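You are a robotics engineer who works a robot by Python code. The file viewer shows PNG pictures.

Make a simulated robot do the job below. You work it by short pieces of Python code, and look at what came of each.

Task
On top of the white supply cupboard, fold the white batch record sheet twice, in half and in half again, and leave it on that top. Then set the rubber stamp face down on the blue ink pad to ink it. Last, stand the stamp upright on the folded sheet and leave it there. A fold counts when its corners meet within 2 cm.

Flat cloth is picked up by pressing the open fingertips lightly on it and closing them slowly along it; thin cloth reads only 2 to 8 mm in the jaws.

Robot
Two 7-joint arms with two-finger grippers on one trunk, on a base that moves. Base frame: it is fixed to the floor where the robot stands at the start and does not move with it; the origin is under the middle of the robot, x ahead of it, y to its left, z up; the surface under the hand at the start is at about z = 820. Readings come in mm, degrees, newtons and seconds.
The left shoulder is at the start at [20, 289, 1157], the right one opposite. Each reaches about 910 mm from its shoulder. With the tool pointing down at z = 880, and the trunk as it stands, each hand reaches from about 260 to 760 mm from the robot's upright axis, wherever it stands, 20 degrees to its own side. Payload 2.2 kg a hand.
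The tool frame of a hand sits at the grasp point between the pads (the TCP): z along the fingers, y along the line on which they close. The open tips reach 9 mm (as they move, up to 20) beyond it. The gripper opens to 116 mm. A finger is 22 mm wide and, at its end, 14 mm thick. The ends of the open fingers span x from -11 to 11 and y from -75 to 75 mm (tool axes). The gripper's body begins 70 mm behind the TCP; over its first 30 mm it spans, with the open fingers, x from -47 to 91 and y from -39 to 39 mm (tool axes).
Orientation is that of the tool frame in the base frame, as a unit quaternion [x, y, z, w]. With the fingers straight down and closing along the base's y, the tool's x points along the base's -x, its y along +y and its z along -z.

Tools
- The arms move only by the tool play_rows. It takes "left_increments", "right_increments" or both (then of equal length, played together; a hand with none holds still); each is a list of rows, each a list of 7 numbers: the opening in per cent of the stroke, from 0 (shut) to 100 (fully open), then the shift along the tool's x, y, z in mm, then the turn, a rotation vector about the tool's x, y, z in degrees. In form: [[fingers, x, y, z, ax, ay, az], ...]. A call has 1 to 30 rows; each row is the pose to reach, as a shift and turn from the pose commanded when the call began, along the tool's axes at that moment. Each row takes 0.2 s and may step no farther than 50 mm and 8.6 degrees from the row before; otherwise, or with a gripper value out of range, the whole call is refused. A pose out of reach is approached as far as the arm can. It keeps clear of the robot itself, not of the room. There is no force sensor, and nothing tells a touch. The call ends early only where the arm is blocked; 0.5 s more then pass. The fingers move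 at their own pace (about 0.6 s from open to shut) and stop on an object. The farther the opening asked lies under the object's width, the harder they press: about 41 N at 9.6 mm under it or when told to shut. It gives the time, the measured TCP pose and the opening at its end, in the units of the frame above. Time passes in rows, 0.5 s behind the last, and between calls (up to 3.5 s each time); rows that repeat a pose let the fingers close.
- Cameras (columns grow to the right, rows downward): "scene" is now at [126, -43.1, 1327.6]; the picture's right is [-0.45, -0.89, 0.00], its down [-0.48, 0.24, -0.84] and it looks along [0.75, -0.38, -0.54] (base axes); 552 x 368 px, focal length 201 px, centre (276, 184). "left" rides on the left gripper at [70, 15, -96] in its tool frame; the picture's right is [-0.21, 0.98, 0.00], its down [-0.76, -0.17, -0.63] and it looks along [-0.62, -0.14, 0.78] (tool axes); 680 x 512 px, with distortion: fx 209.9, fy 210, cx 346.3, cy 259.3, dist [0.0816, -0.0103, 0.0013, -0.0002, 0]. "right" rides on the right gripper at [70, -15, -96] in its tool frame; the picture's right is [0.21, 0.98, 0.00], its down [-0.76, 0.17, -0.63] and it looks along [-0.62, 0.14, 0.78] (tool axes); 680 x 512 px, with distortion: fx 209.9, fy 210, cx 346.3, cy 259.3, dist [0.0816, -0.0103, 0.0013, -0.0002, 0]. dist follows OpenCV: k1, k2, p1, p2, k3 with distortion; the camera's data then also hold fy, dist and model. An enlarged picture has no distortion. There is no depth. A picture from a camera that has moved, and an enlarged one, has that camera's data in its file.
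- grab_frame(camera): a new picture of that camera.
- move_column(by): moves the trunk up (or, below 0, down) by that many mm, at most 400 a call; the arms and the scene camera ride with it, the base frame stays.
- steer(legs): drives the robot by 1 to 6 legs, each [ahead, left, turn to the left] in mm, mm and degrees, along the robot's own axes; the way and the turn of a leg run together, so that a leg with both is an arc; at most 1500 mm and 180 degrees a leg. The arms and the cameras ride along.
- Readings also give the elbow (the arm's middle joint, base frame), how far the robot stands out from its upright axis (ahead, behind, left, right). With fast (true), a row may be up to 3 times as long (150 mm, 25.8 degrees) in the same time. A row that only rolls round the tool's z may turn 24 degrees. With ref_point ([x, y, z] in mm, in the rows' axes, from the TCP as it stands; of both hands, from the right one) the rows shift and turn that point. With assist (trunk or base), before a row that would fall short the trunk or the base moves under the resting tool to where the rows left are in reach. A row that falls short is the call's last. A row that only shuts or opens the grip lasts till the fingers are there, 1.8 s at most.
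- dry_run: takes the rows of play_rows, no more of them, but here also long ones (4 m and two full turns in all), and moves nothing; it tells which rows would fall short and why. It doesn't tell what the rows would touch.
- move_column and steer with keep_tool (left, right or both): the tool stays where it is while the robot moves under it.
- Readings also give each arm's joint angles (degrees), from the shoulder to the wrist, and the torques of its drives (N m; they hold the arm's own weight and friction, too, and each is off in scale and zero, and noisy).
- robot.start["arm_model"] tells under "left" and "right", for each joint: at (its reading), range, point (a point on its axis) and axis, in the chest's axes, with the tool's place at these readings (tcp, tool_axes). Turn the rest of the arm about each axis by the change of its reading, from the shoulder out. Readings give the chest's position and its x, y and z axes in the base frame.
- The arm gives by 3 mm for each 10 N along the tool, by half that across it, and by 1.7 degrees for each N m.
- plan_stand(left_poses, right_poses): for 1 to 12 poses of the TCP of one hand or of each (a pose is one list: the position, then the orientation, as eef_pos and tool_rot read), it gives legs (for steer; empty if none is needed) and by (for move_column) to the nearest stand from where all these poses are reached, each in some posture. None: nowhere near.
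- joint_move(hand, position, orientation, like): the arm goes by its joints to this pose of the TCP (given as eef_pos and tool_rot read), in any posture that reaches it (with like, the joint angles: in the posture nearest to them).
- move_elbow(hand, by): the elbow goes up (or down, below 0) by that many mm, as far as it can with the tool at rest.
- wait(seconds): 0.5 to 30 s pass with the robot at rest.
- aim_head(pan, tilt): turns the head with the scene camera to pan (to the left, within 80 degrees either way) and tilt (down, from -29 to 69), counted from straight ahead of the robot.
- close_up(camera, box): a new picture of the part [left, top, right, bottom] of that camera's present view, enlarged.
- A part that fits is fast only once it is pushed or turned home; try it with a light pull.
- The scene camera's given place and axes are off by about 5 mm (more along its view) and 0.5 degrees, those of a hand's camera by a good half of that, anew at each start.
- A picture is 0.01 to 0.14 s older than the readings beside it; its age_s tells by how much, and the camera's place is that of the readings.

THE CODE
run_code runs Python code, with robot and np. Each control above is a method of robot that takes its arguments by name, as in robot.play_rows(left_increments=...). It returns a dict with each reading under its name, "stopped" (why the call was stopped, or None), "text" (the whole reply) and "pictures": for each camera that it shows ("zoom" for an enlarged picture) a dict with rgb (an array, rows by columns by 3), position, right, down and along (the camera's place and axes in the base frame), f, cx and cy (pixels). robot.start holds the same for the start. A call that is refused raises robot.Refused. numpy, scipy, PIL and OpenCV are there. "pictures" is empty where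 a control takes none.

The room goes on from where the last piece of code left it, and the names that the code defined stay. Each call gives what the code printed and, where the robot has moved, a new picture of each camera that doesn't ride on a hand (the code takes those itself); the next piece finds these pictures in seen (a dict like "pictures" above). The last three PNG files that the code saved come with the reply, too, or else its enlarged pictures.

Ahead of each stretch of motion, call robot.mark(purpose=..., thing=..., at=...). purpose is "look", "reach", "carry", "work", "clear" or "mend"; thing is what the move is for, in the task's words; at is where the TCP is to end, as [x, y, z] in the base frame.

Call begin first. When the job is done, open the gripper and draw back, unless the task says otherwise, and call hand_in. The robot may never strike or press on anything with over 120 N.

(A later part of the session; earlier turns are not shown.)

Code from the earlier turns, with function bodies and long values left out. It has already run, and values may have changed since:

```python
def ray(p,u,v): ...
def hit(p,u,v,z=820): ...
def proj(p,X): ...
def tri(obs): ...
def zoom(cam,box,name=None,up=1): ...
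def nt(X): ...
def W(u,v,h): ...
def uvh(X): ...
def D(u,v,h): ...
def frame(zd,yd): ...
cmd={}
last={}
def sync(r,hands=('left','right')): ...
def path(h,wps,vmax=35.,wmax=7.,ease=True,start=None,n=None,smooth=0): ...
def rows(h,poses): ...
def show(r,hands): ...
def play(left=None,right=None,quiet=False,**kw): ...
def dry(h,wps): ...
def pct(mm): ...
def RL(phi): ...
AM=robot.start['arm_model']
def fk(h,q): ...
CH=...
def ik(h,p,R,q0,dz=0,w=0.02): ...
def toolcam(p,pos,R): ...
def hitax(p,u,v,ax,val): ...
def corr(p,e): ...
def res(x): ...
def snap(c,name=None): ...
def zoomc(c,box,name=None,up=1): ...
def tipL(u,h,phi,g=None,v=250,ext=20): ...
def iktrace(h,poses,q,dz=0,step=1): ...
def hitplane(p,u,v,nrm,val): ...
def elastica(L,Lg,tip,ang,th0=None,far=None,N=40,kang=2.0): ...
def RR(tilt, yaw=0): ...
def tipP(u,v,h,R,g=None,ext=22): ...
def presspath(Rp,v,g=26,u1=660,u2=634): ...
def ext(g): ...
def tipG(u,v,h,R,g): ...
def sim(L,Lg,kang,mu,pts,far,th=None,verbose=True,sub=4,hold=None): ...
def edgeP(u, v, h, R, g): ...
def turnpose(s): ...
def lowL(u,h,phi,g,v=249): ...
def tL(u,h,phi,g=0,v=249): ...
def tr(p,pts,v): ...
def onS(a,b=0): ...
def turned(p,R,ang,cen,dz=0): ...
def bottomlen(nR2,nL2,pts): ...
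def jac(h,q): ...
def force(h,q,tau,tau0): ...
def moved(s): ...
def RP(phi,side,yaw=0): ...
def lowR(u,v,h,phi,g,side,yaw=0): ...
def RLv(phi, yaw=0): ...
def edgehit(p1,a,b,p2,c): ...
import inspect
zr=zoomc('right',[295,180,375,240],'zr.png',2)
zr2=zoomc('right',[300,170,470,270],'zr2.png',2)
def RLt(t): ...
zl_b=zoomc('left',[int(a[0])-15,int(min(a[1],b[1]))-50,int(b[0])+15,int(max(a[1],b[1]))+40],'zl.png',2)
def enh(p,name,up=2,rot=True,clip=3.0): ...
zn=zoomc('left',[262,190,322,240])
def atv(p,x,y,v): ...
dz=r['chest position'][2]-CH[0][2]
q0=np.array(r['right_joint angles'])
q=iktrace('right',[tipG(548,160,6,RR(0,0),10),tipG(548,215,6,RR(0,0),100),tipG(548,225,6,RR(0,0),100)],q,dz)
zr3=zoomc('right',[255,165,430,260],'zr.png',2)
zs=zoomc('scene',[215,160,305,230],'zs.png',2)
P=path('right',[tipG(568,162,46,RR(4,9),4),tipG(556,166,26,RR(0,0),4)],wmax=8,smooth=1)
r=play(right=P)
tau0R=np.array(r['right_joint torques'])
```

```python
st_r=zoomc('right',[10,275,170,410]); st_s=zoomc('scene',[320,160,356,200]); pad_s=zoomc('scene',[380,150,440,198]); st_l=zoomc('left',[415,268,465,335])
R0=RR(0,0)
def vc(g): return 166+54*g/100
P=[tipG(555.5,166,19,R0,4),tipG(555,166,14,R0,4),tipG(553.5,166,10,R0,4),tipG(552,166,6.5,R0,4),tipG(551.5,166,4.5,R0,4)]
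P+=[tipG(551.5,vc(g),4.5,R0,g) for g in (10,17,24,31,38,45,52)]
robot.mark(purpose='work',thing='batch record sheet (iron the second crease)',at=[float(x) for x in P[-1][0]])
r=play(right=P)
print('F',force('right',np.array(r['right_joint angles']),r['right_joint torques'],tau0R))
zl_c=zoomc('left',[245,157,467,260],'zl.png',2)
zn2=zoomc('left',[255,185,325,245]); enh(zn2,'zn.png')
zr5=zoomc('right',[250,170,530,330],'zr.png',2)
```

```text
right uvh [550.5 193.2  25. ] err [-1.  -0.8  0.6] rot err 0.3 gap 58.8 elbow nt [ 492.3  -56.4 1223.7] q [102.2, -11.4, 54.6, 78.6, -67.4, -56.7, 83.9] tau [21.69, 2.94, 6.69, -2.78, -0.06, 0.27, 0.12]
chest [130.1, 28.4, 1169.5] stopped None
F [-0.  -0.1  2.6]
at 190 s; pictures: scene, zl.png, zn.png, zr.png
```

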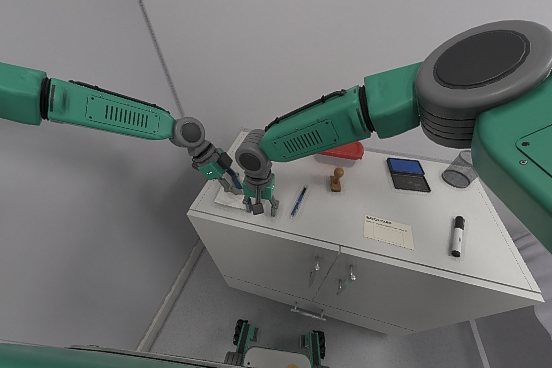

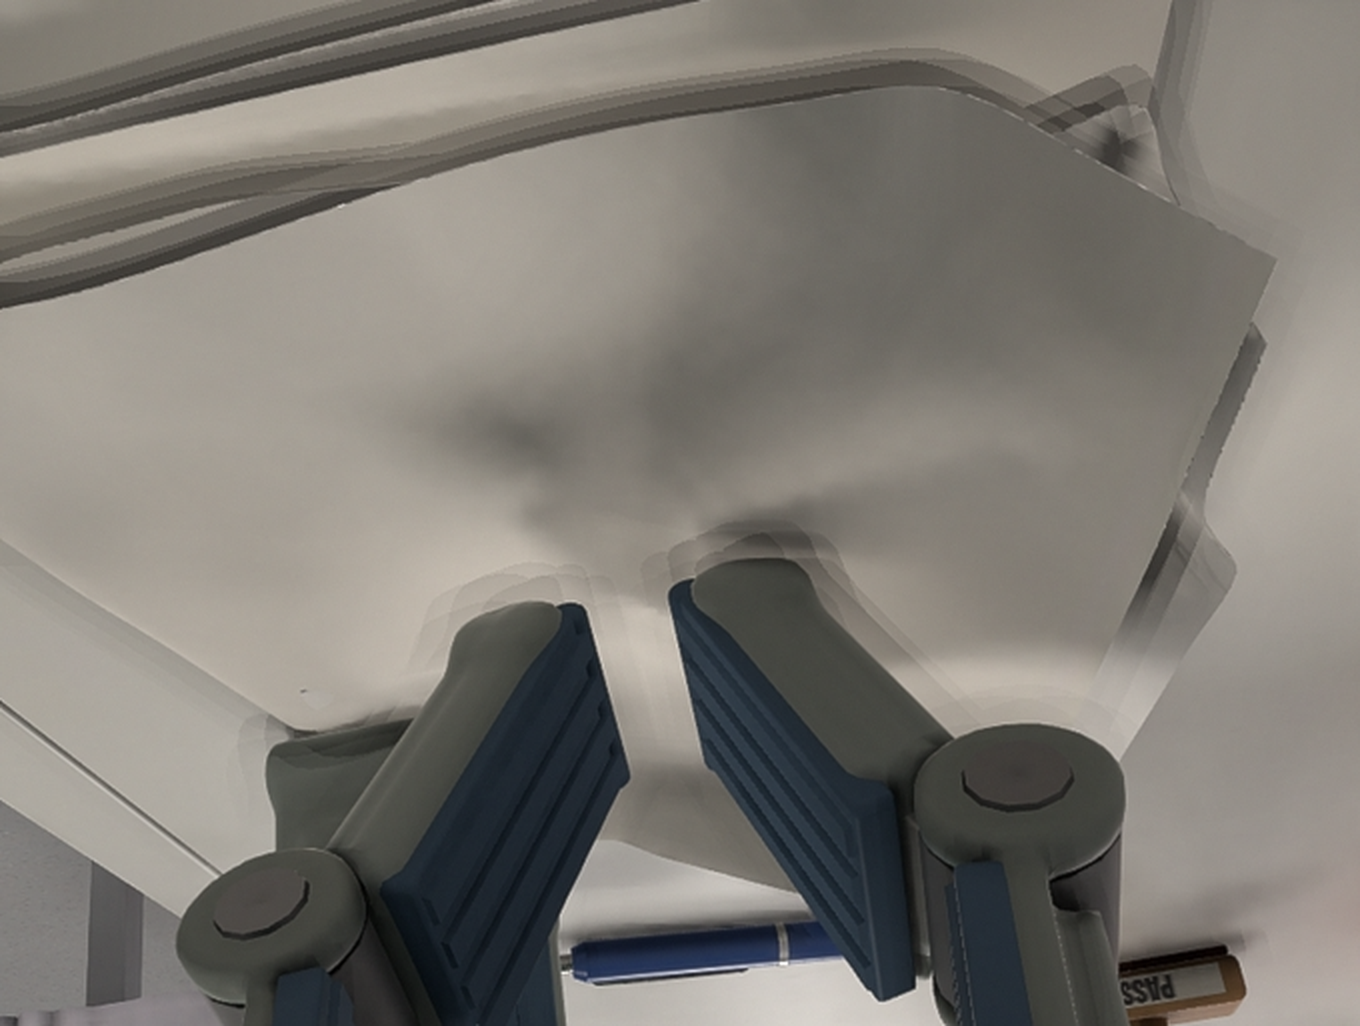

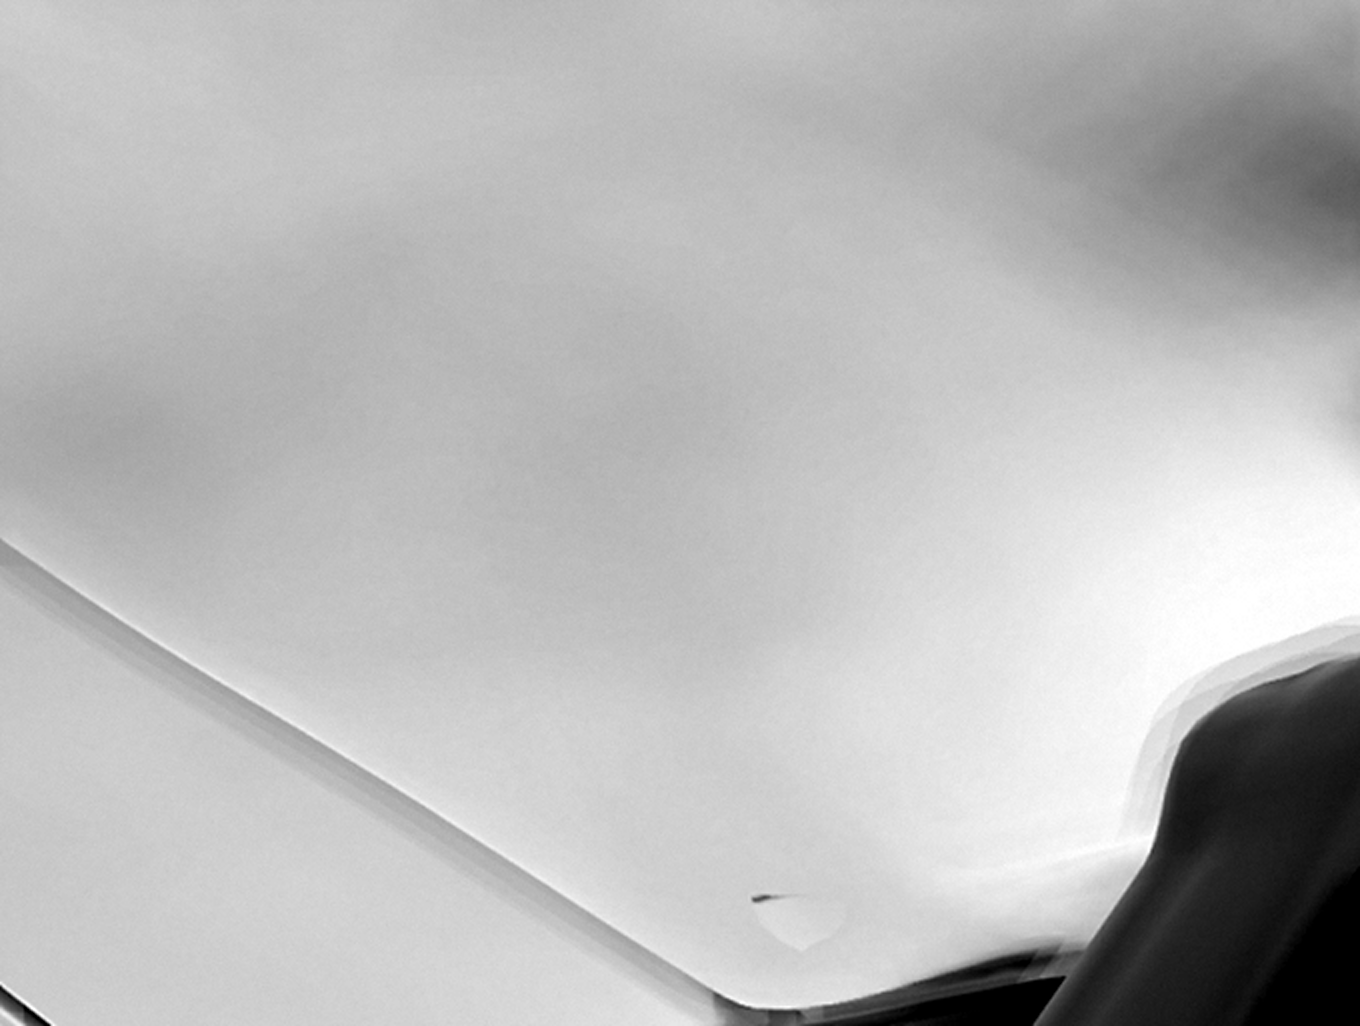

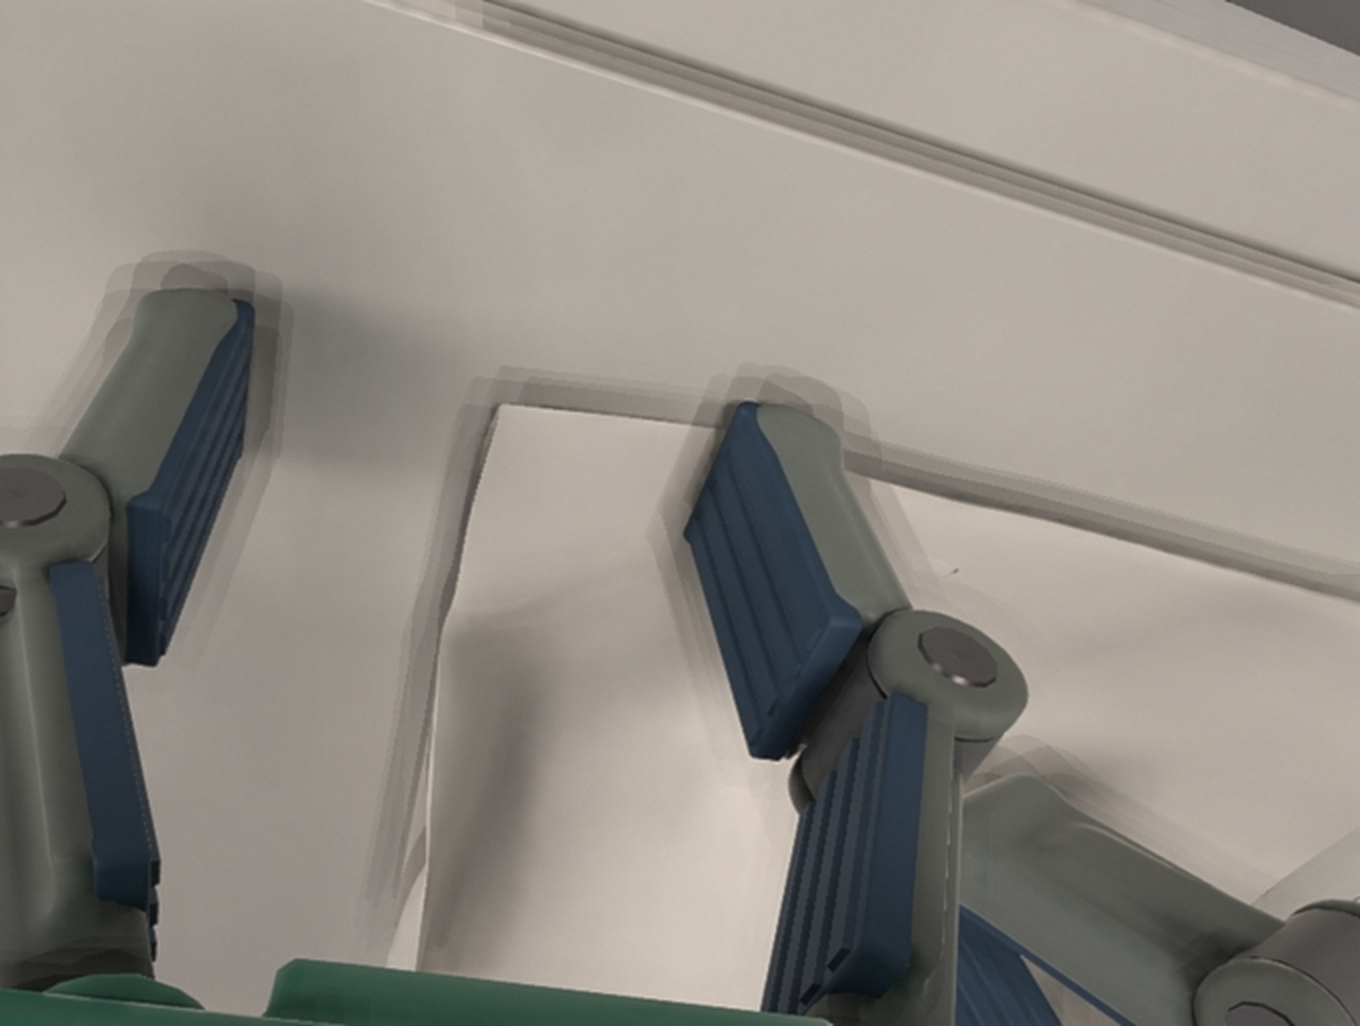

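```python
pl=snap('left','l.png')
zl_d=zoomc('left',[170,90,480,260],'zl.png',2)
zs=zoomc('scene',[200,160,290,230],'zs.png',2)
```

```text
at 195 s; pictures: l.png, zl.png, zs.png
```

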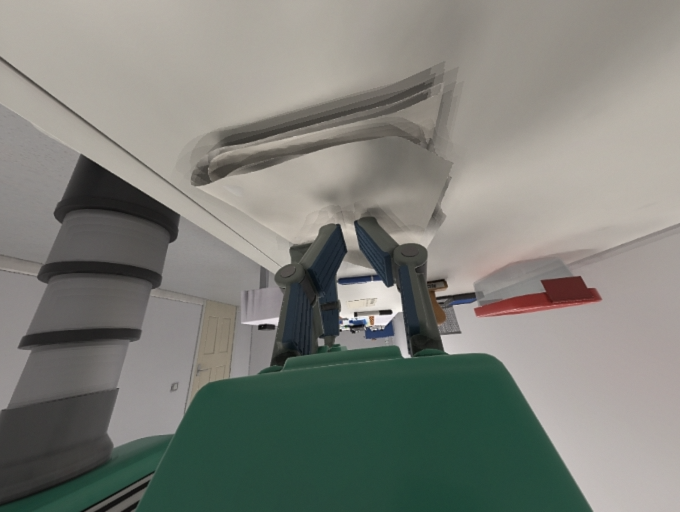

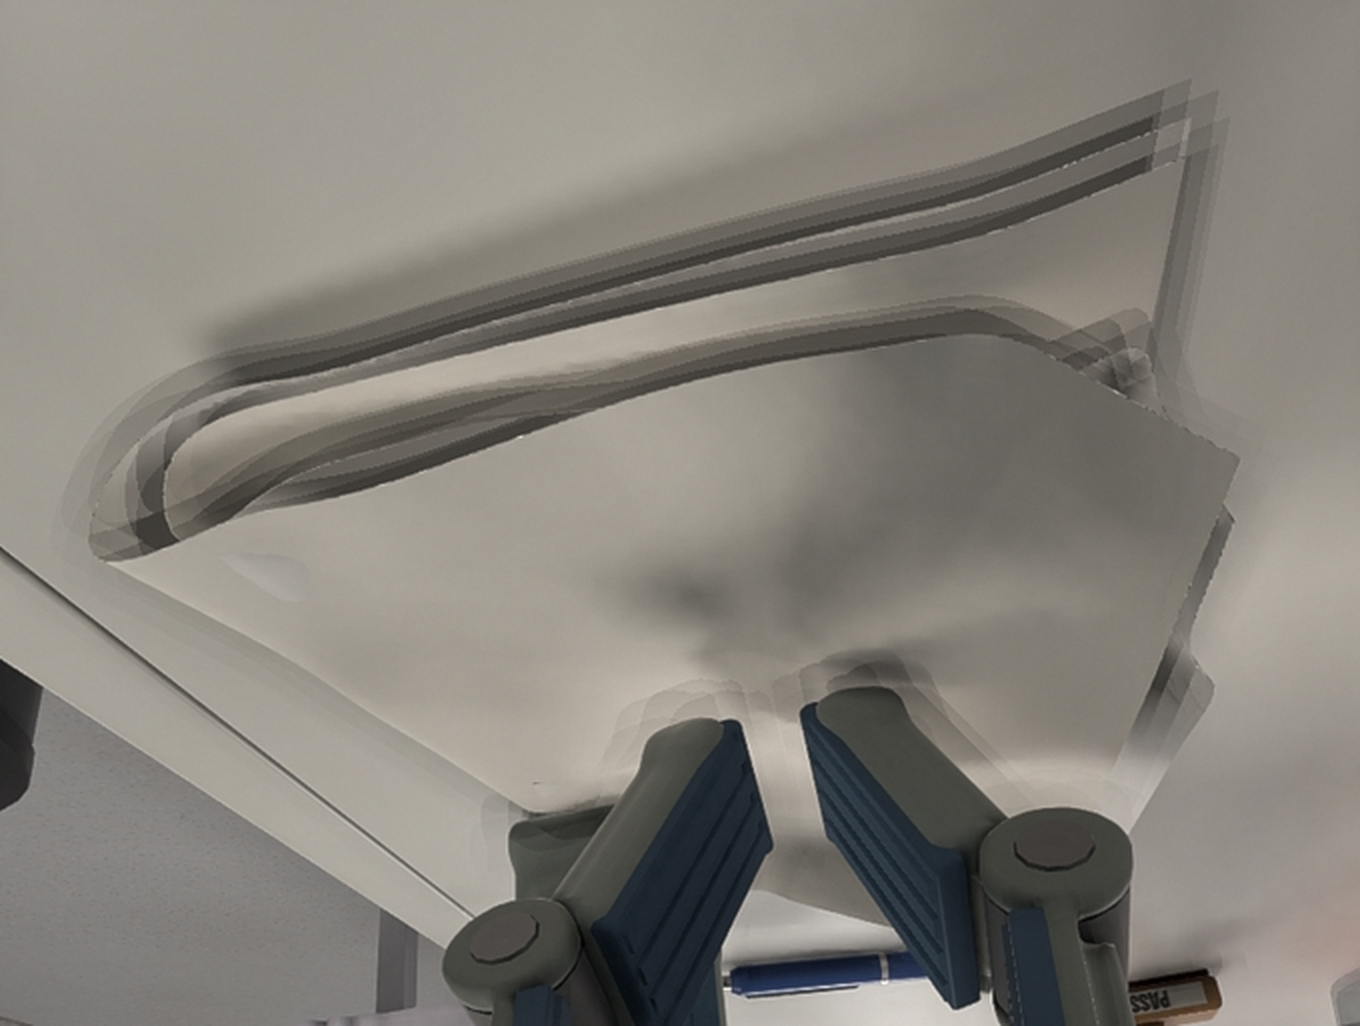

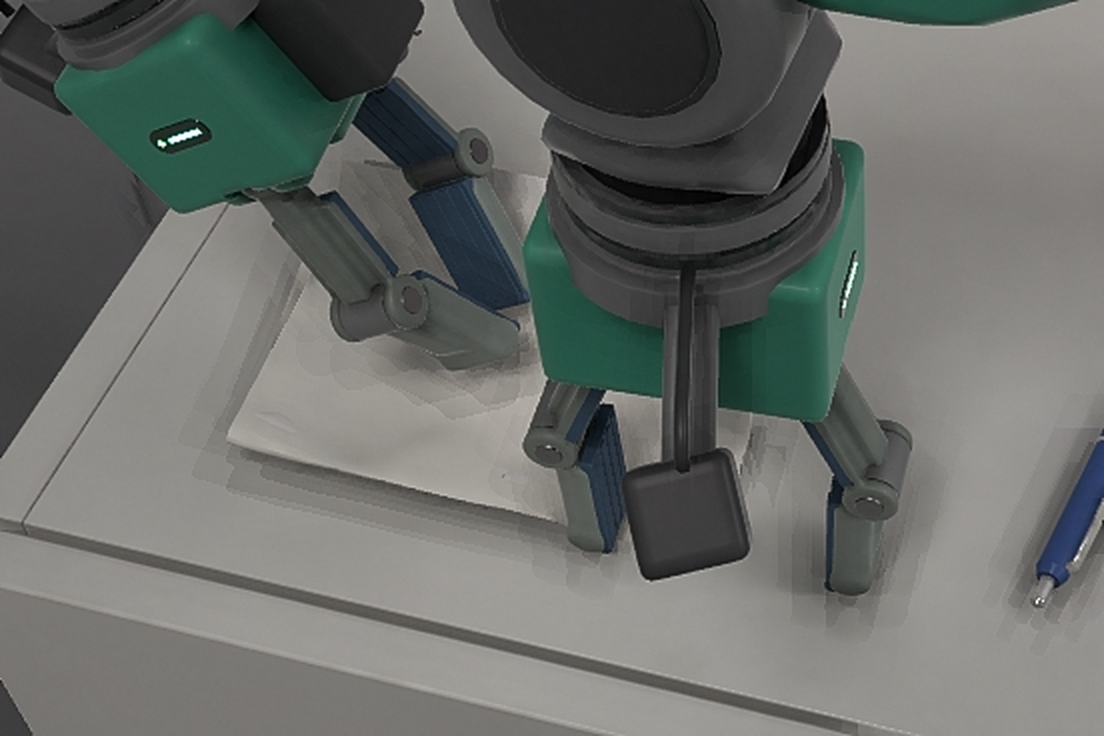

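```python
def ath(p,x,y,h): return uvh(hit(p,x,y,816+h))
print('L1',ath(zl_d,1190/2,117/2,6),'L2',ath(zl_d,1184/2,160/2,11))
X,e=tri([(zl_d,108/2,561/2),(zs,228/2,438/2)]); print('noseL',uvh(X),e, ath(zl_d,108/2,561/2,19))
print('L4',ath(zl_d,1239/2,458/2,35),'kink',ath(zl_d,1125/2,350/2,12))
print('base outer',ath(zl_d,230/2,385/2,5),'inner',ath(zl_d,165/2,490/2,12),ath(zl_d,178/2,540/2,16))
print('noseR',ath(zr5,498/2,405/2,10),ath(zr5,498/2,405/2,13), 'nose mid',ath(zr5,1360/2,605/2,15))
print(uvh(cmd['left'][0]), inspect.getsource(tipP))
```

```text
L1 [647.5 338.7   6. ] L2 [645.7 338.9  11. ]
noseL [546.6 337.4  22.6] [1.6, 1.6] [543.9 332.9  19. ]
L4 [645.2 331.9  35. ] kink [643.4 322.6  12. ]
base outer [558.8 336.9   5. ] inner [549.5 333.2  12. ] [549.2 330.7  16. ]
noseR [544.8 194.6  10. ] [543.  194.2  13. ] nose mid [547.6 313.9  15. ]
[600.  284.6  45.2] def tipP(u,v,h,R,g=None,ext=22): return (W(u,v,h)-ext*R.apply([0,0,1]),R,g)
at 195 s; pictures: none, as the robot has not moved
```

```python
r=last['r']; dz=r['chest position'][2]-CH[0][2]
Rl=RLt(26)
L=path('left',[edgeP(592,290,32,RLt(29),4),edgeP(552,312,34,Rl,3),edgeP(544,314,24,Rl,3)],vmax=22,smooth=1)
L+=[edgeP(543,314,19,Rl,3),edgeP(540.5,314,15.5,Rl,3),edgeP(538,314,12.5,Rl,3)]
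q=iktrace('left',L,np.array(r['left_joint angles']),dz,3)
print(robot.dry_run(left_increments=rows('left',L))['text'],len(L))
```

```text
0 [105.3  37.1  47.5  98.5 -49.4 -37.2 -62.7] 0.0 [ 342.1  611.8 1230.5]
3 [111.4  39.6  40.7 107.7 -55.  -33.8 -56.8] 0.0 [ 322.9  624.1 1255.7]
6 [110.8  39.8  39.1 109.  -56.7 -31.4 -56.2] 0.0 [ 322.6  625.8 1251.3]
7 [110.6  39.8  38.7 109.3 -57.1 -30.9 -55.9] 0.0 [ 322.9  625.7 1250.6]
every row is in reach 8
at 199 s; pictures: scene
```

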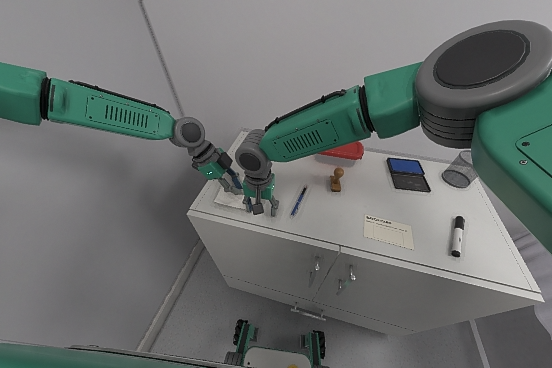

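```python
L=path('left',[edgeP(592,290,33,RLt(29),4),edgeP(552,312,36,Rl,3),edgeP(544,314,28,Rl,3)],vmax=22,smooth=1)
robot.mark(purpose='reach',thing='batch record sheet (second crease, left end)',at=[float(x) for x in L[-1][0]])
r=play(left=L,right=[tipG(551.5,vc(52),3.6,R0,52)])
tau0L=np.array(r['left_joint torques'])
print('F',force('right',np.array(r['right_joint angles']),r['right_joint torques'],tau0R))
pl=snap('left'); a=proj(pl,W(546,335,15)); b=proj(pl,W(648,335,15)); print(a,b)
zl_e=zoomc('left',[int(a[0])-25,int(b[1])-45,int(b[0])+25,int(a[1])+50],'zl.png',2)
zn3=zoomc('left',[int(a[0])-20,int(a[1])-30,int(a[0])+60,int(a[1])+30]); enh(zn3,'zn.png')
```

```text
left uvh [542.8 309.8  48.1] err [-1.2 -2.  -0.3] rot err 0.4 gap 1.6 elbow nt [ 318.1  626.7 1261. ] q [113.0, 39.7, 38.8, 110.4, -55.9, -31.6, -55.4] tau [22.84, -1.84, 3.75, -1.35, 0.26, 0.34, -0.29]
right uvh [550.7 192.8  24.6] err [-0.8 -1.3  1.1] rot err 0.3 gap 59.2 elbow nt [ 493.1  -53.4 1226.5] q [102.1, -11.3, 54.5, 78.7, -67.5, -56.5, 83.9] tau [20.87, 3.16, 6.17, -2.74, -0.13, 0.18, 0.09]
chest [129.9, 30.1, 1168.7] stopped None
F [-0.4  0.3  4.2]
[343.4 181.2] [571.9 125. ]
at 200 s; pictures: scene, zl.png, zn.png
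```

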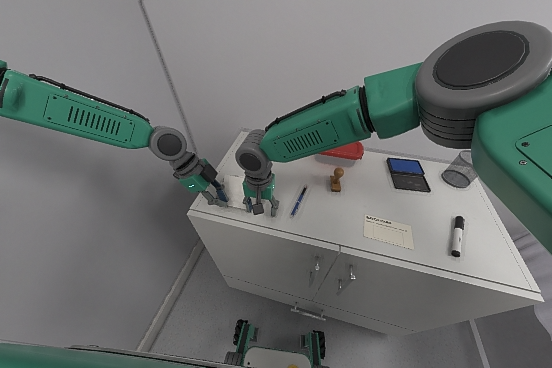

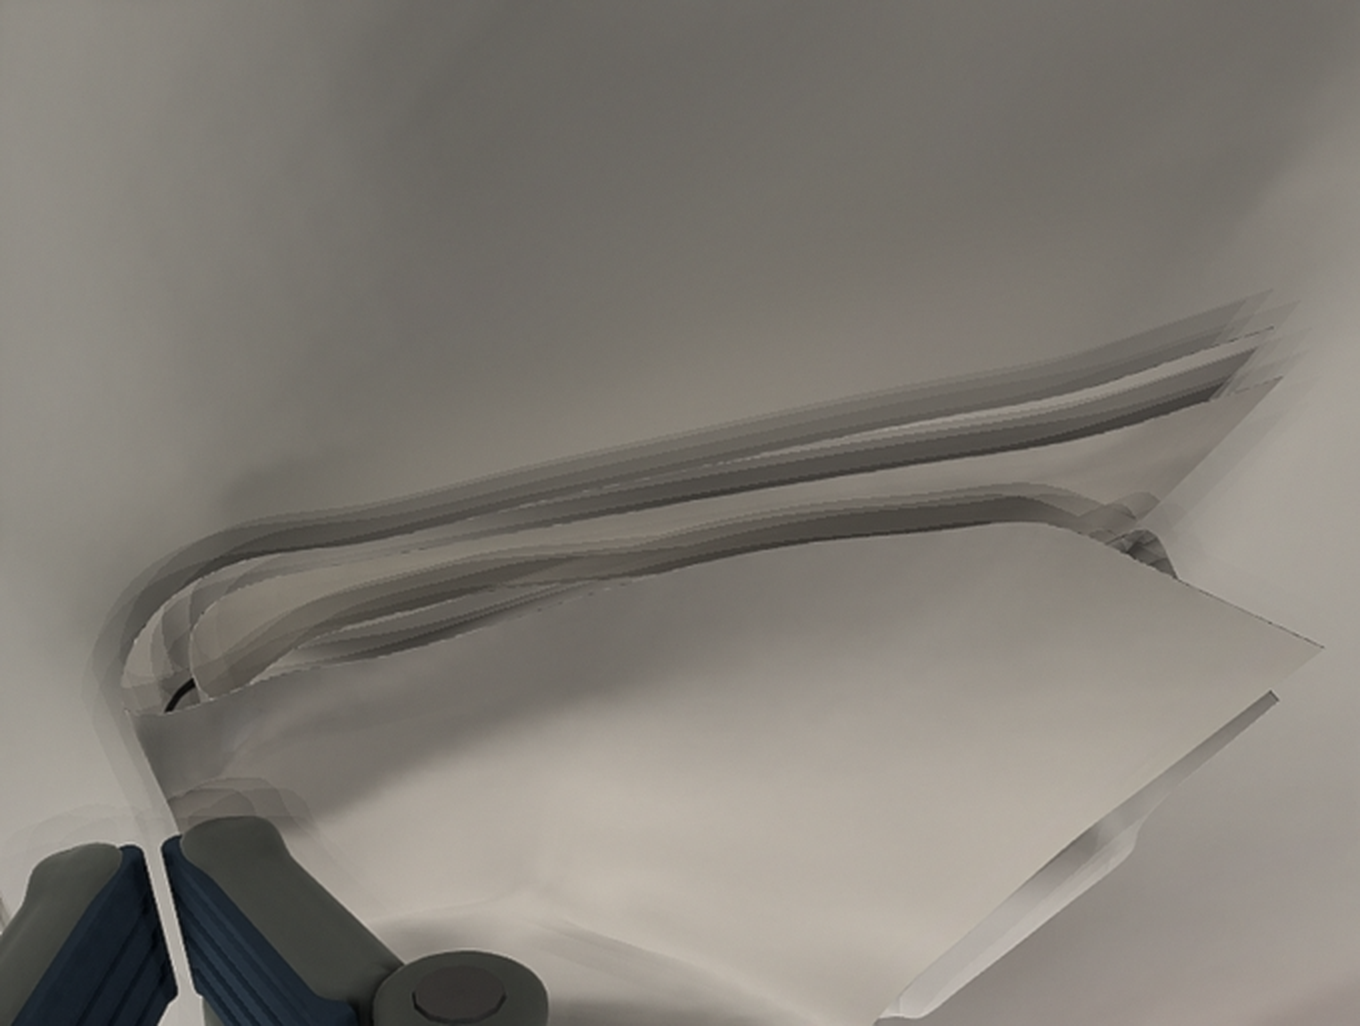

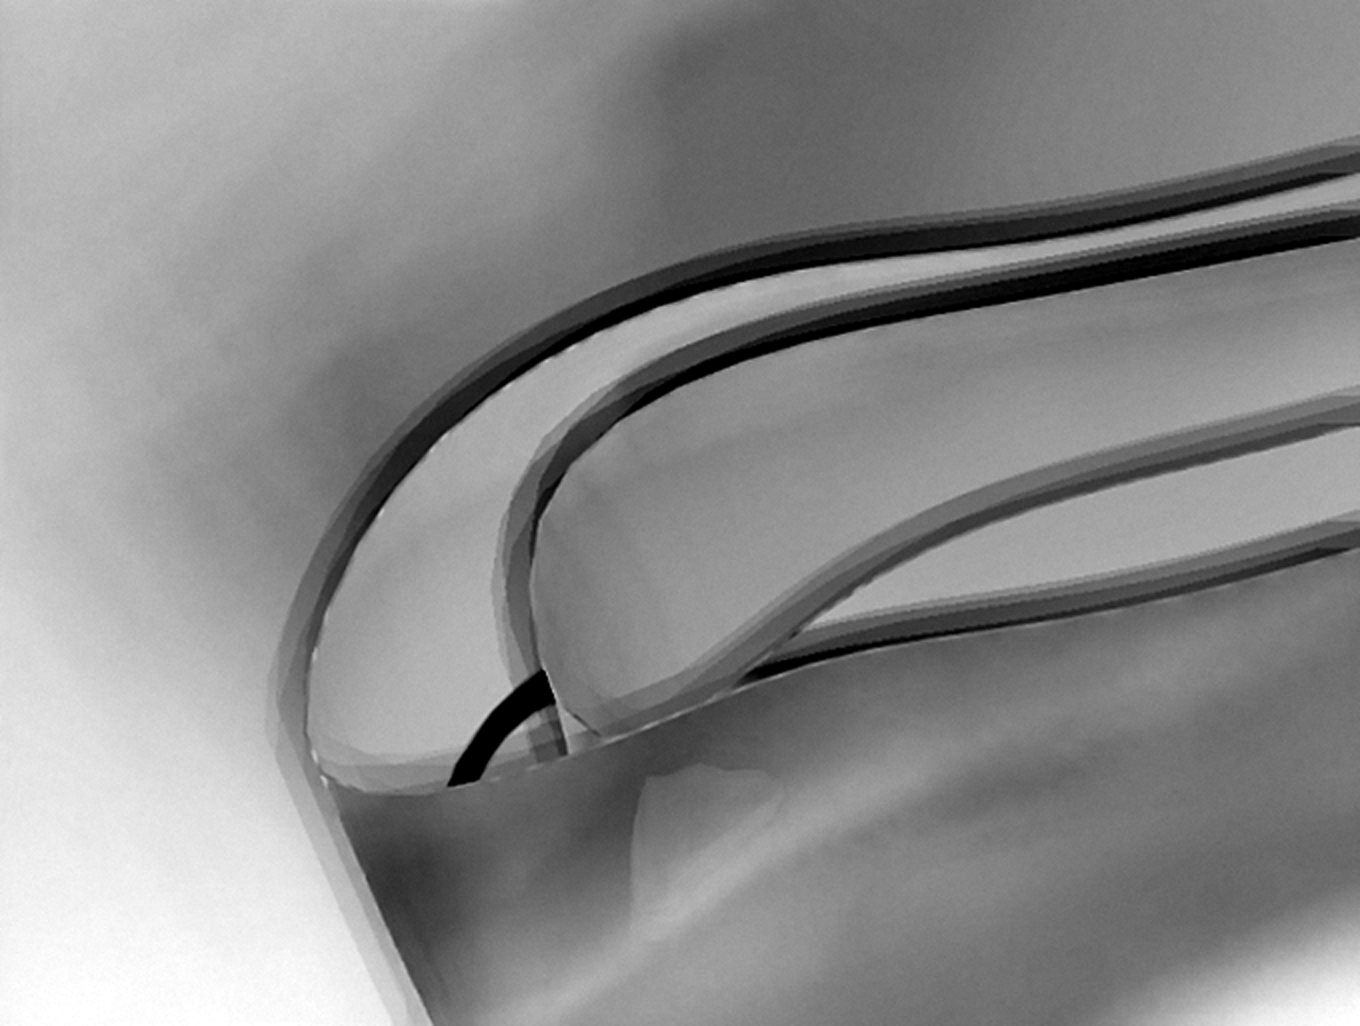

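```python
for nme,o in dict(nose=[(zl_d,108/2,561/2),(zn3,325/2,780/2)],L1=[(zl_d,1190/2,117/2),(zl_e,1274/2,327/2)],L2=[(zl_d,1184/2,160/2),(zl_e,1281/2,377/2)],L4=[(zl_d,1239/2,458/2),(zl_e,1324/2,648/2)],L3=[(zl_d,1231/2,513/2),(zl_e,1274/2,694/2)],kink=[(zl_d,1125/2,350/2),(zl_e,1145/2,533/2)],L3b=[(zl_d,1214/2,683/2),(zl_e,1134/2,848/2)]).items():
    X,e=tri(o); print(nme,uvh(X),e)
print('inner')
for x,y in [(1360,236),(850,332),(640,410),(540,520),(532,600),(565,740)]: print([atv(zn3,x/2,y/2,v) for v in (332,335)])
print('outer')
for x,y in [(1360,172),(850,262),(640,315),(420,460),(320,640),(325,780),(450,790),(750,680),(1000,620),(1360,548)]: print([atv(zn3,x/2,y/2,v) for v in (334,337)])
```

```text
nose [544.1 332.2  20.8] [1.8, 1.8]
L1 [641.8 346.8  19.9] [1.4, 1.4]
L2 [639.9 347.2  25. ] [1.8, 1.8]
L4 [641.3 336.9  42.5] [2.7, 2.7]
L3 [643.2 329.2  41.1] [2.7, 2.7]
kink [638.6 332.2  24.6] [1.9, 1.9]
L3b [650.4 297.6  38.2] [2.4, 2.4]
inner
[array([578.6, 332. ,  10. ]), array([577.8, 335. ,  13.1])]
[array([562.5, 332. ,   9.3]), array([562.3, 335. ,  12.4])]
[array([555.5, 332. ,  10.6]), array([555.5, 335. ,  13.6])]
[array([551.8, 332. ,  14.3]), array([551.9, 335. ,  17.2])]
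[array([551.1, 332. ,  17.5]), array([551.3, 335. ,  20.3])]
[array([551.5, 332. ,  23.3]), array([551.7, 335. ,  25.9])]
outer
[array([578.6, 334. ,   9.4]), array([577.8, 337. ,  12.6])]
[array([562.8, 334. ,   8.4]), array([562.6, 337. ,  11.6])]
[array([556. , 334. ,   8.6]), array([556. , 337. ,  11.8])]
[array([548.4, 334. ,  12.7]), array([548.6, 337. ,  15.7])]
[array([544.5, 334. ,  19.1]), array([544.9, 337. ,  22. ])]
[array([544.2, 334. ,  24.6]), array([544.6, 337. ,  27.3])]
[array([548., 334.,  26.]), array([548.3, 337. ,  28.6])]
[array([557.4, 334. ,  24.2]), array([557.4, 337. ,  26.9])]
[array([565., 334.,  24.]), array([564.7, 337. ,  26.6])]
[array([575.6, 334. ,  24.1]), array([575. , 337. ,  26.8])]
at 200 s; pictures: none, as the robot has not moved
```

```python
zs=zoomc('scene',[200,165,275,222],'zs.png',2)
print('L1',ath(zl_e,1274/2,327/2,6),'L2',ath(zl_e,1281/2,377/2,11),'L4',ath(zl_e,1324/2,648/2,35),'L3',ath(zl_e,1274/2,694/2,32),'kink',ath(zl_e,1145/2,533/2,12))
print('nose',ath(zn3,325/2,780/2,19),'base',ath(zn3,640/2,315/2,5))
zr6=zoomc('right',[250,170,560,350],'zr.png',2)
```

```text
L1 [656.9 332.1   6. ] L2 [656.1 330.7  11. ] L4 [654.9 320.8  35. ] L3 [659.4 309.6  32. ] kink [653.4 314.1  12. ]
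nose [543.3 327.6  19. ] base [556.  330.6   5. ]
at 200 s; pictures: zs.png, zr.png
```

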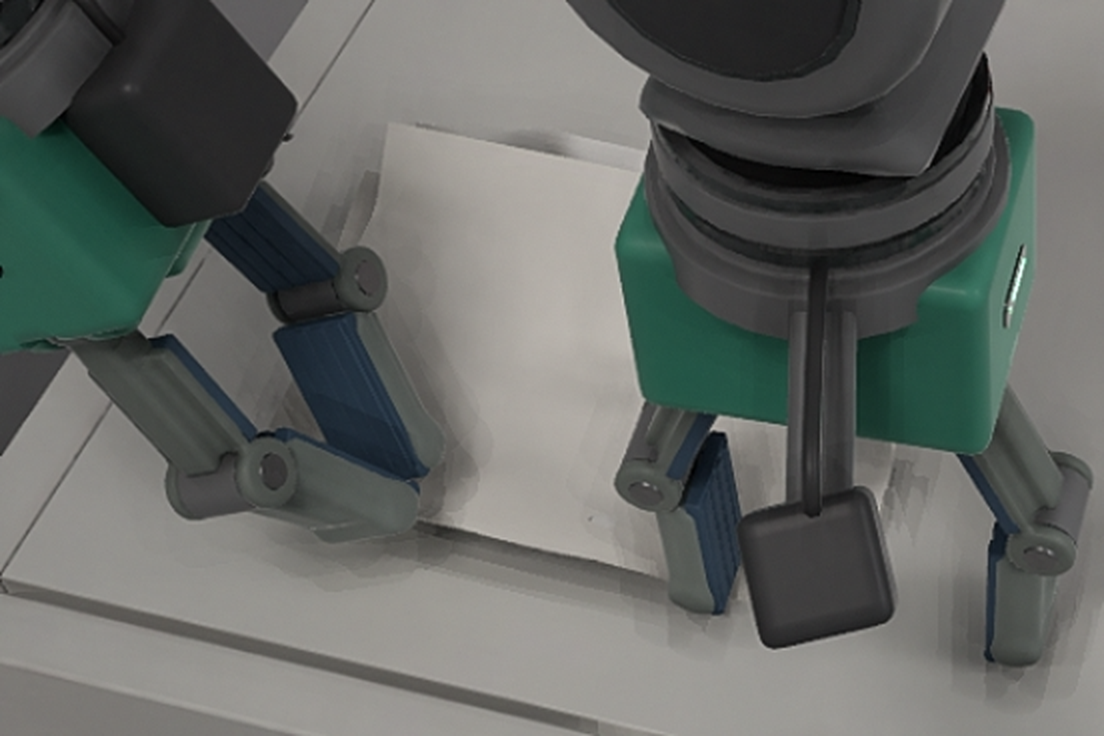

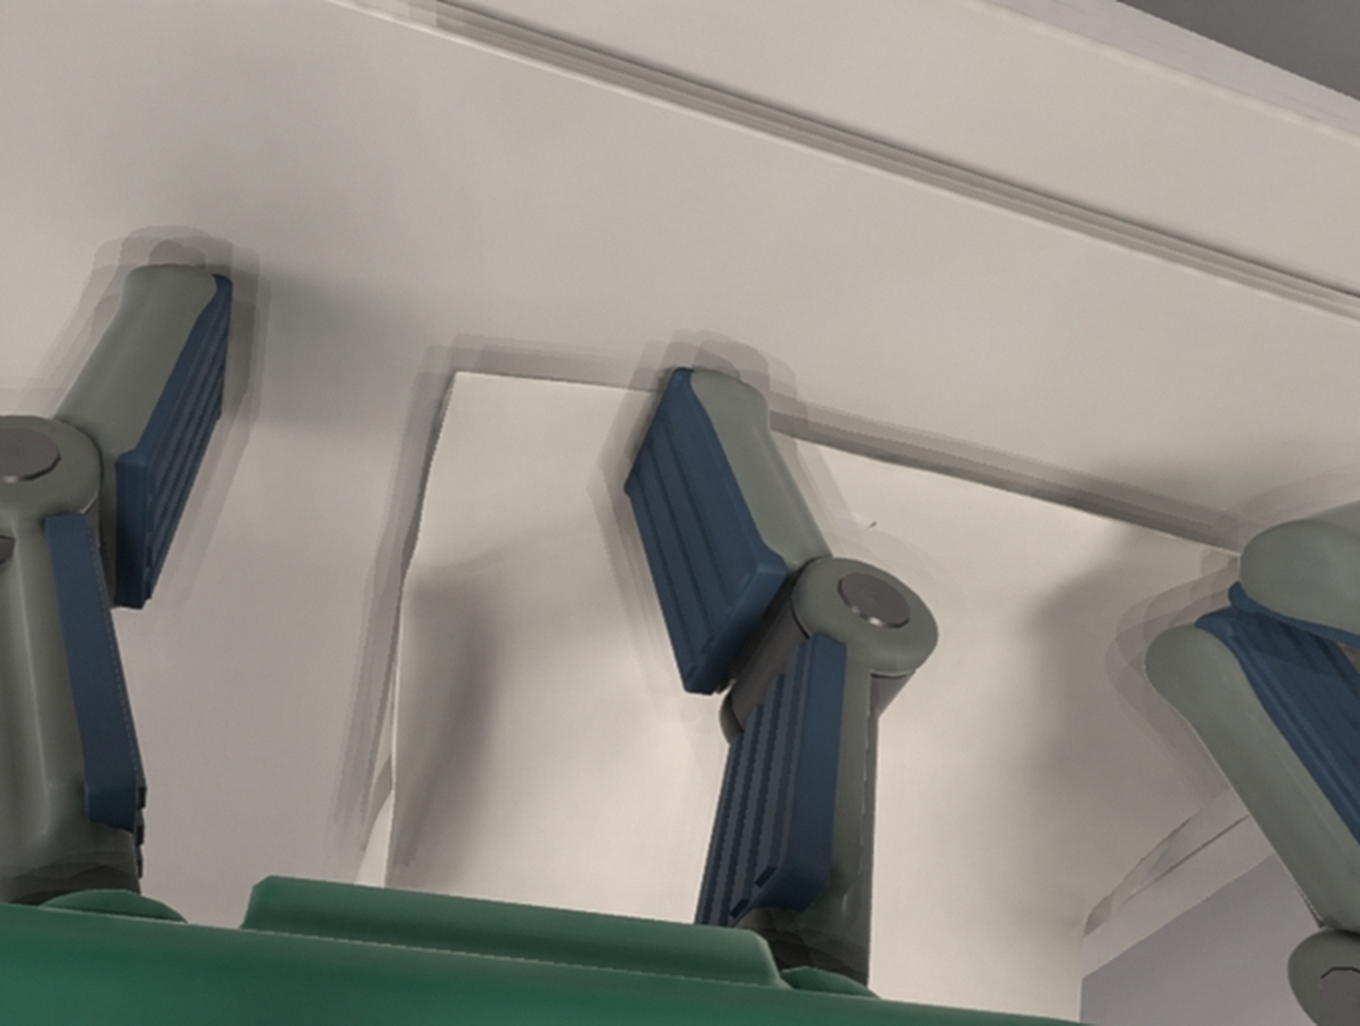

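```python
L=[edgeP(545,316,24,Rl,3),edgeP(545,317,20,Rl,3),edgeP(544,317,17,Rl,3),edgeP(542,317,14.5,Rl,3),edgeP(540,317,12.5,Rl,3)]
robot.mark(purpose='work',thing='batch record sheet (press the second crease)',at=[float(x) for x in L[-1][0]])
r=play(left=L)
print('FL',force('left',np.array(r['left_joint angles']),r['left_joint torques'],tau0L))
def lookL(vv=335,name=('zl.png','zn.png')):
    pl=snap('left'); a=proj(pl,W(544,vv,10)); b=proj(pl,W(648,vv,15))
    z1=zoomc('left',[int(a[0])-30,int(b[1])-45,min(679,int(b[0])+35),int(a[1])+60],name[0],2)
    z2=zoomc('left',[int(a[0])-25,int(a[1])-30,int(a[0])+65,int(a[1])+38]); enh(z2,name[1])
    return z1,z2
zl_f,zn4=lookL()
zs=zoomc('scene',[200,165,275,222],'zs.png',2)
```

```text
left uvh [538.8 313.1  31. ] err [-1.2 -1.6 -1.9] rot err 0.3 gap 1.8 elbow nt [ 322.3  627.1 1252.1] q [110.9, 40.1, 38.8, 110.1, -57.8, -30.6, -55.1] tau [23.21, -1.84, 3.63, -0.08, 0.12, 0.46, -0.14]
chest [130.3, 29.1, 1169.4] stopped None
FL [0.3 0.9 0.3]
at 202 s; pictures: scene, zl.png, zn.png, zs.png
```

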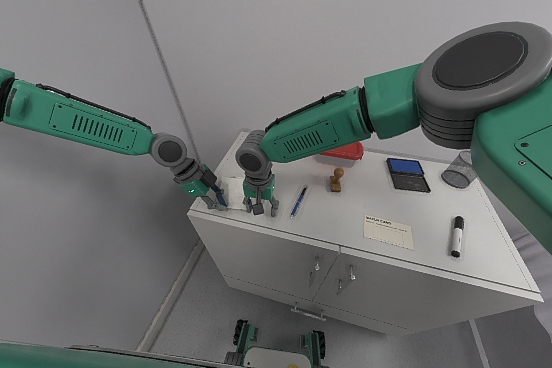

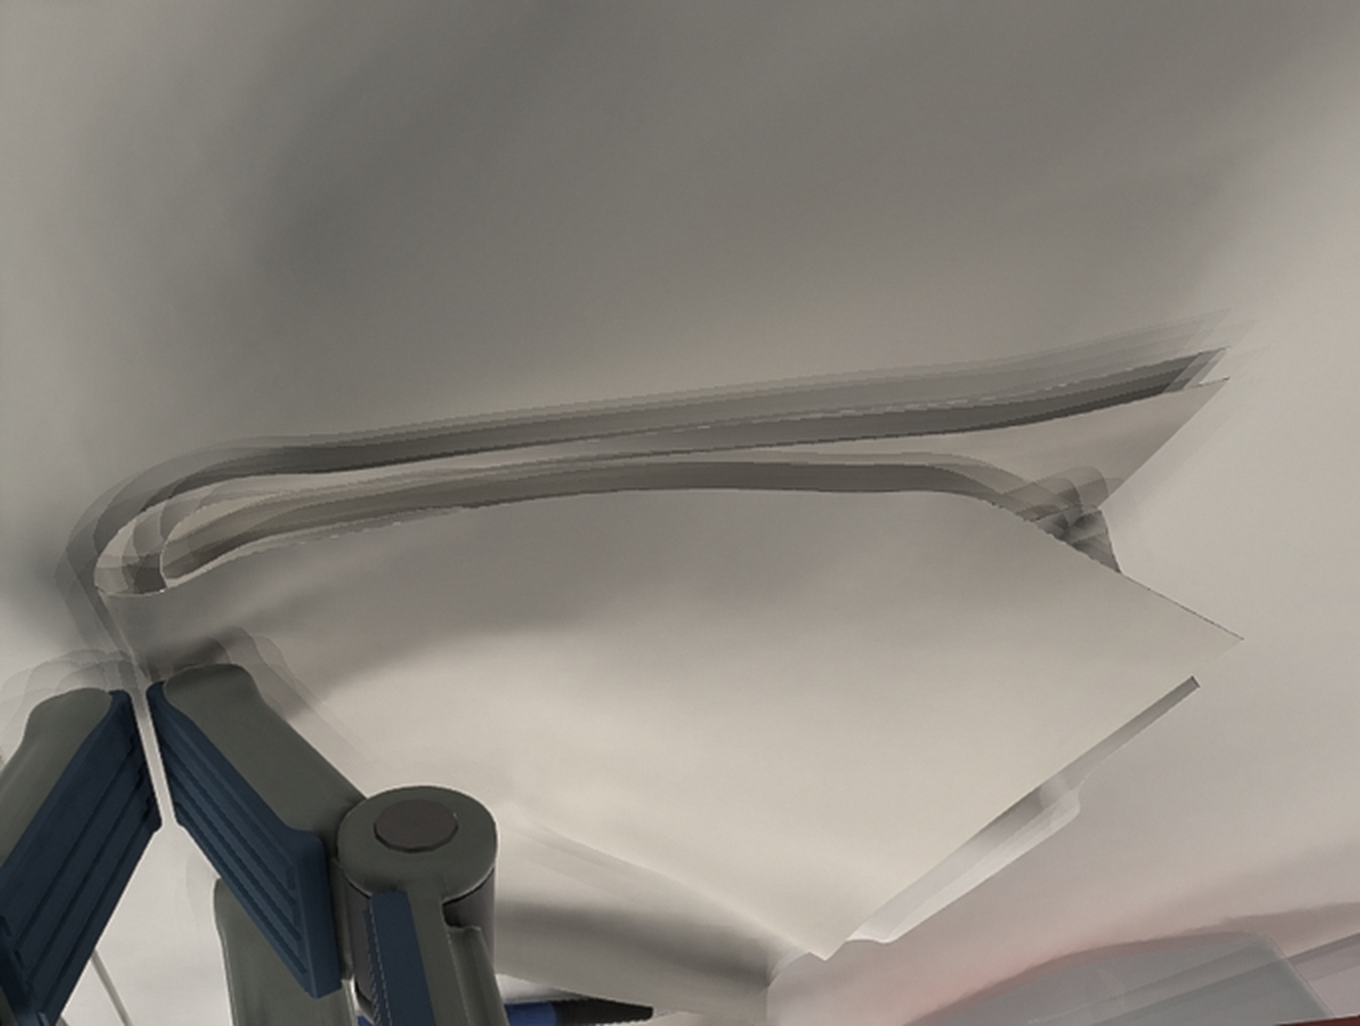

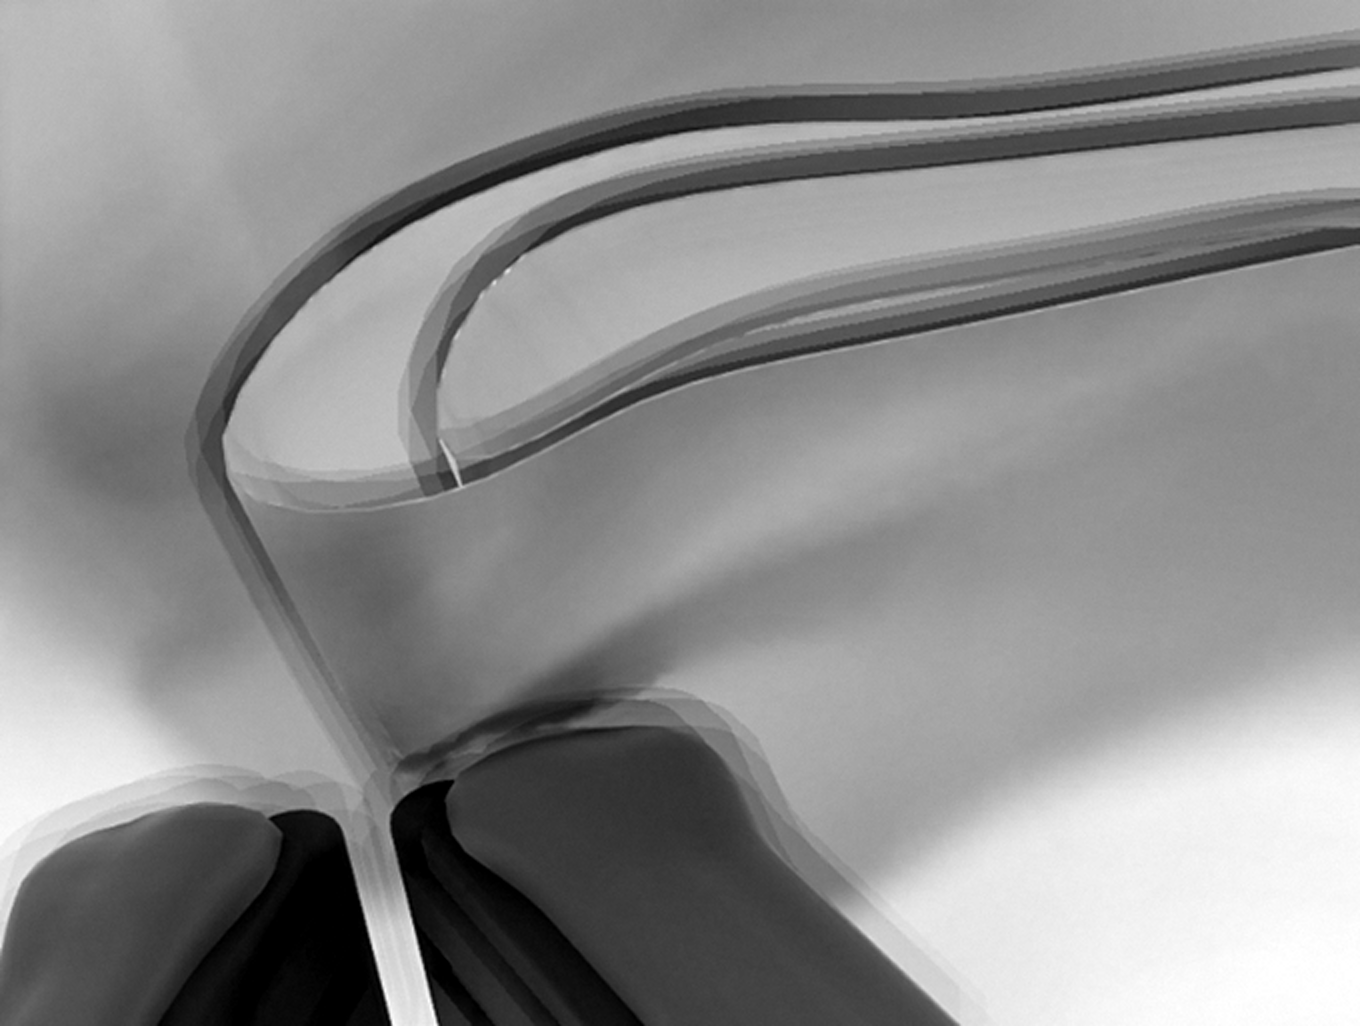

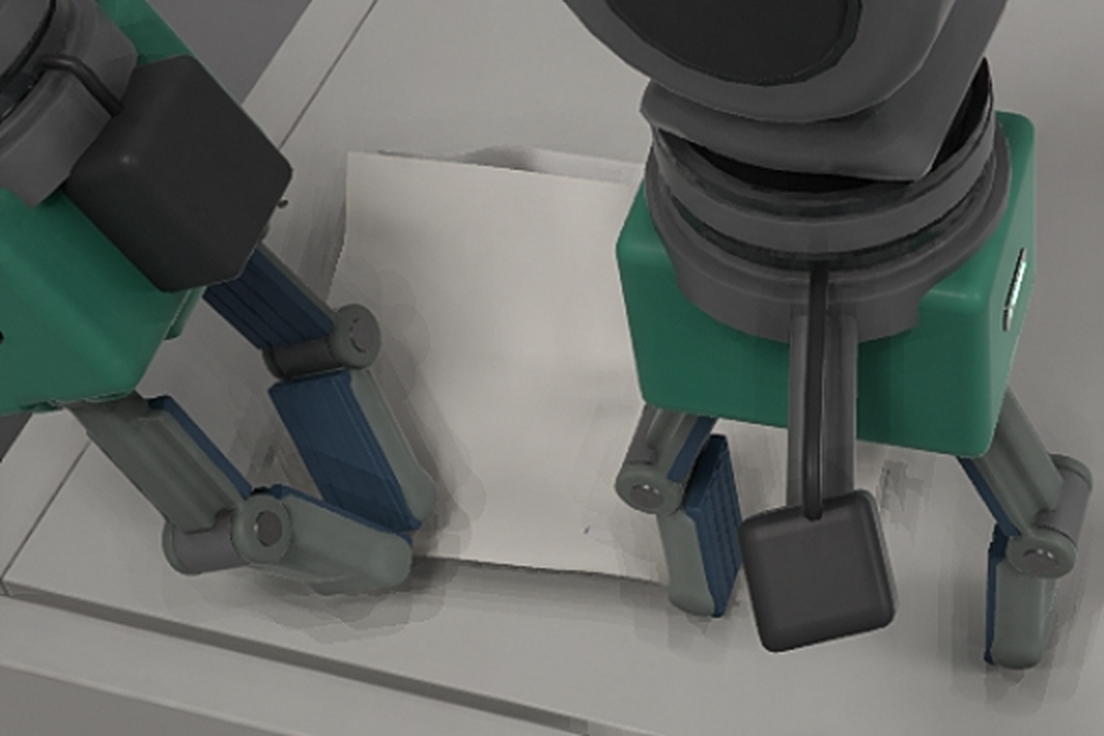

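```python
X,e=tri([(zl_f,1243/2,638/2),(zs,347/2,152/2)]); print('L4',uvh(X),e)
X,e=tri([(zl_f,1196/2,682/2),(zs,380/2,150/2)]); print('L3',uvh(X),e)
for n,x,y in [('L1',1229,348),('L2',1229,379),('kink',1090,512)]: print(n,[atv(zl_f,x/2,y/2,v) for v in (330,336,342,346)])
print('inner')
for x,y in [(1360,123),(760,183),(580,225),(480,300),(440,400),(460,485)]: print([atv(zn4,x/2,y/2,v) for v in (329,332)])
print('outer')
for x,y in [(1360,66),(760,123),(560,165),(350,265),(225,430),(235,490),(340,512),(460,487),(700,378),(1360,245)]: print([atv(zn4,x/2,y/2,v) for v in (330,333)])
```

```text
L4 [629.2 343.5  44.8] [0.3, 0.3]
L3 [631.6 335.8  44.4] [0.2, 0.2]
L1 [array([657.4, 330. ,   5.2]), array([650.7, 336. ,  10.3]), array([644. , 342. ,  15.5]), array([639.5, 346. ,  18.9])]
L2 [array([655.5, 330. ,   9.1]), array([648.9, 336. ,  14. ]), array([642.3, 342. ,  18.9]), array([637.9, 346. ,  22.2])]
kink [array([637.3, 330. ,  21.7]), array([631.8, 336. ,  25.8]), array([626.4, 342. ,  29.9]), array([622.8, 346. ,  32.6])]
inner
[array([580.5, 329. ,  -0.8]), array([579.6, 332. ,   1.9])]
[array([558.9, 329. ,  -4. ]), array([558.8, 332. ,  -1.2])]
[array([552. , 329. ,  -3.9]), array([552.1, 332. ,  -1. ])]
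[array([547.8, 329. ,  -1.3]), array([548. , 332. ,   1.5])]
[array([545.8, 329. ,   3.1]), array([546.1, 332. ,   5.7])]
[array([546.2, 329. ,   7.2]), array([546.4, 332. ,   9.7])]
outer
[array([580.8, 330. ,  -2.5]), array([579.9, 333. ,   0.3])]
[array([559.3, 330. ,  -6. ]), array([559.1, 333. ,  -3. ])]
[array([551.6, 330. ,  -6. ]), array([551.7, 333. ,  -3.1])]
[array([543.2, 330. ,  -3.4]), array([543.5, 333. ,  -0.5])]
[array([537.8, 330. ,   3.3]), array([538.3, 333. ,   5.9])]
[array([537.9, 330. ,   6.1]), array([538.4, 333. ,   8.7])]
[array([541.7, 330. ,   8.1]), array([542.1, 333. ,  10.6])]
[array([546.2, 330. ,   8.1]), array([546.5, 333. ,  10.6])]
[array([555.4, 330. ,   5.4]), array([555.4, 333. ,   8. ])]
[array([579. , 330. ,   5.6]), array([578.2, 333. ,   8.2])]
at 202 s; pictures: none, as the robot has not moved
```

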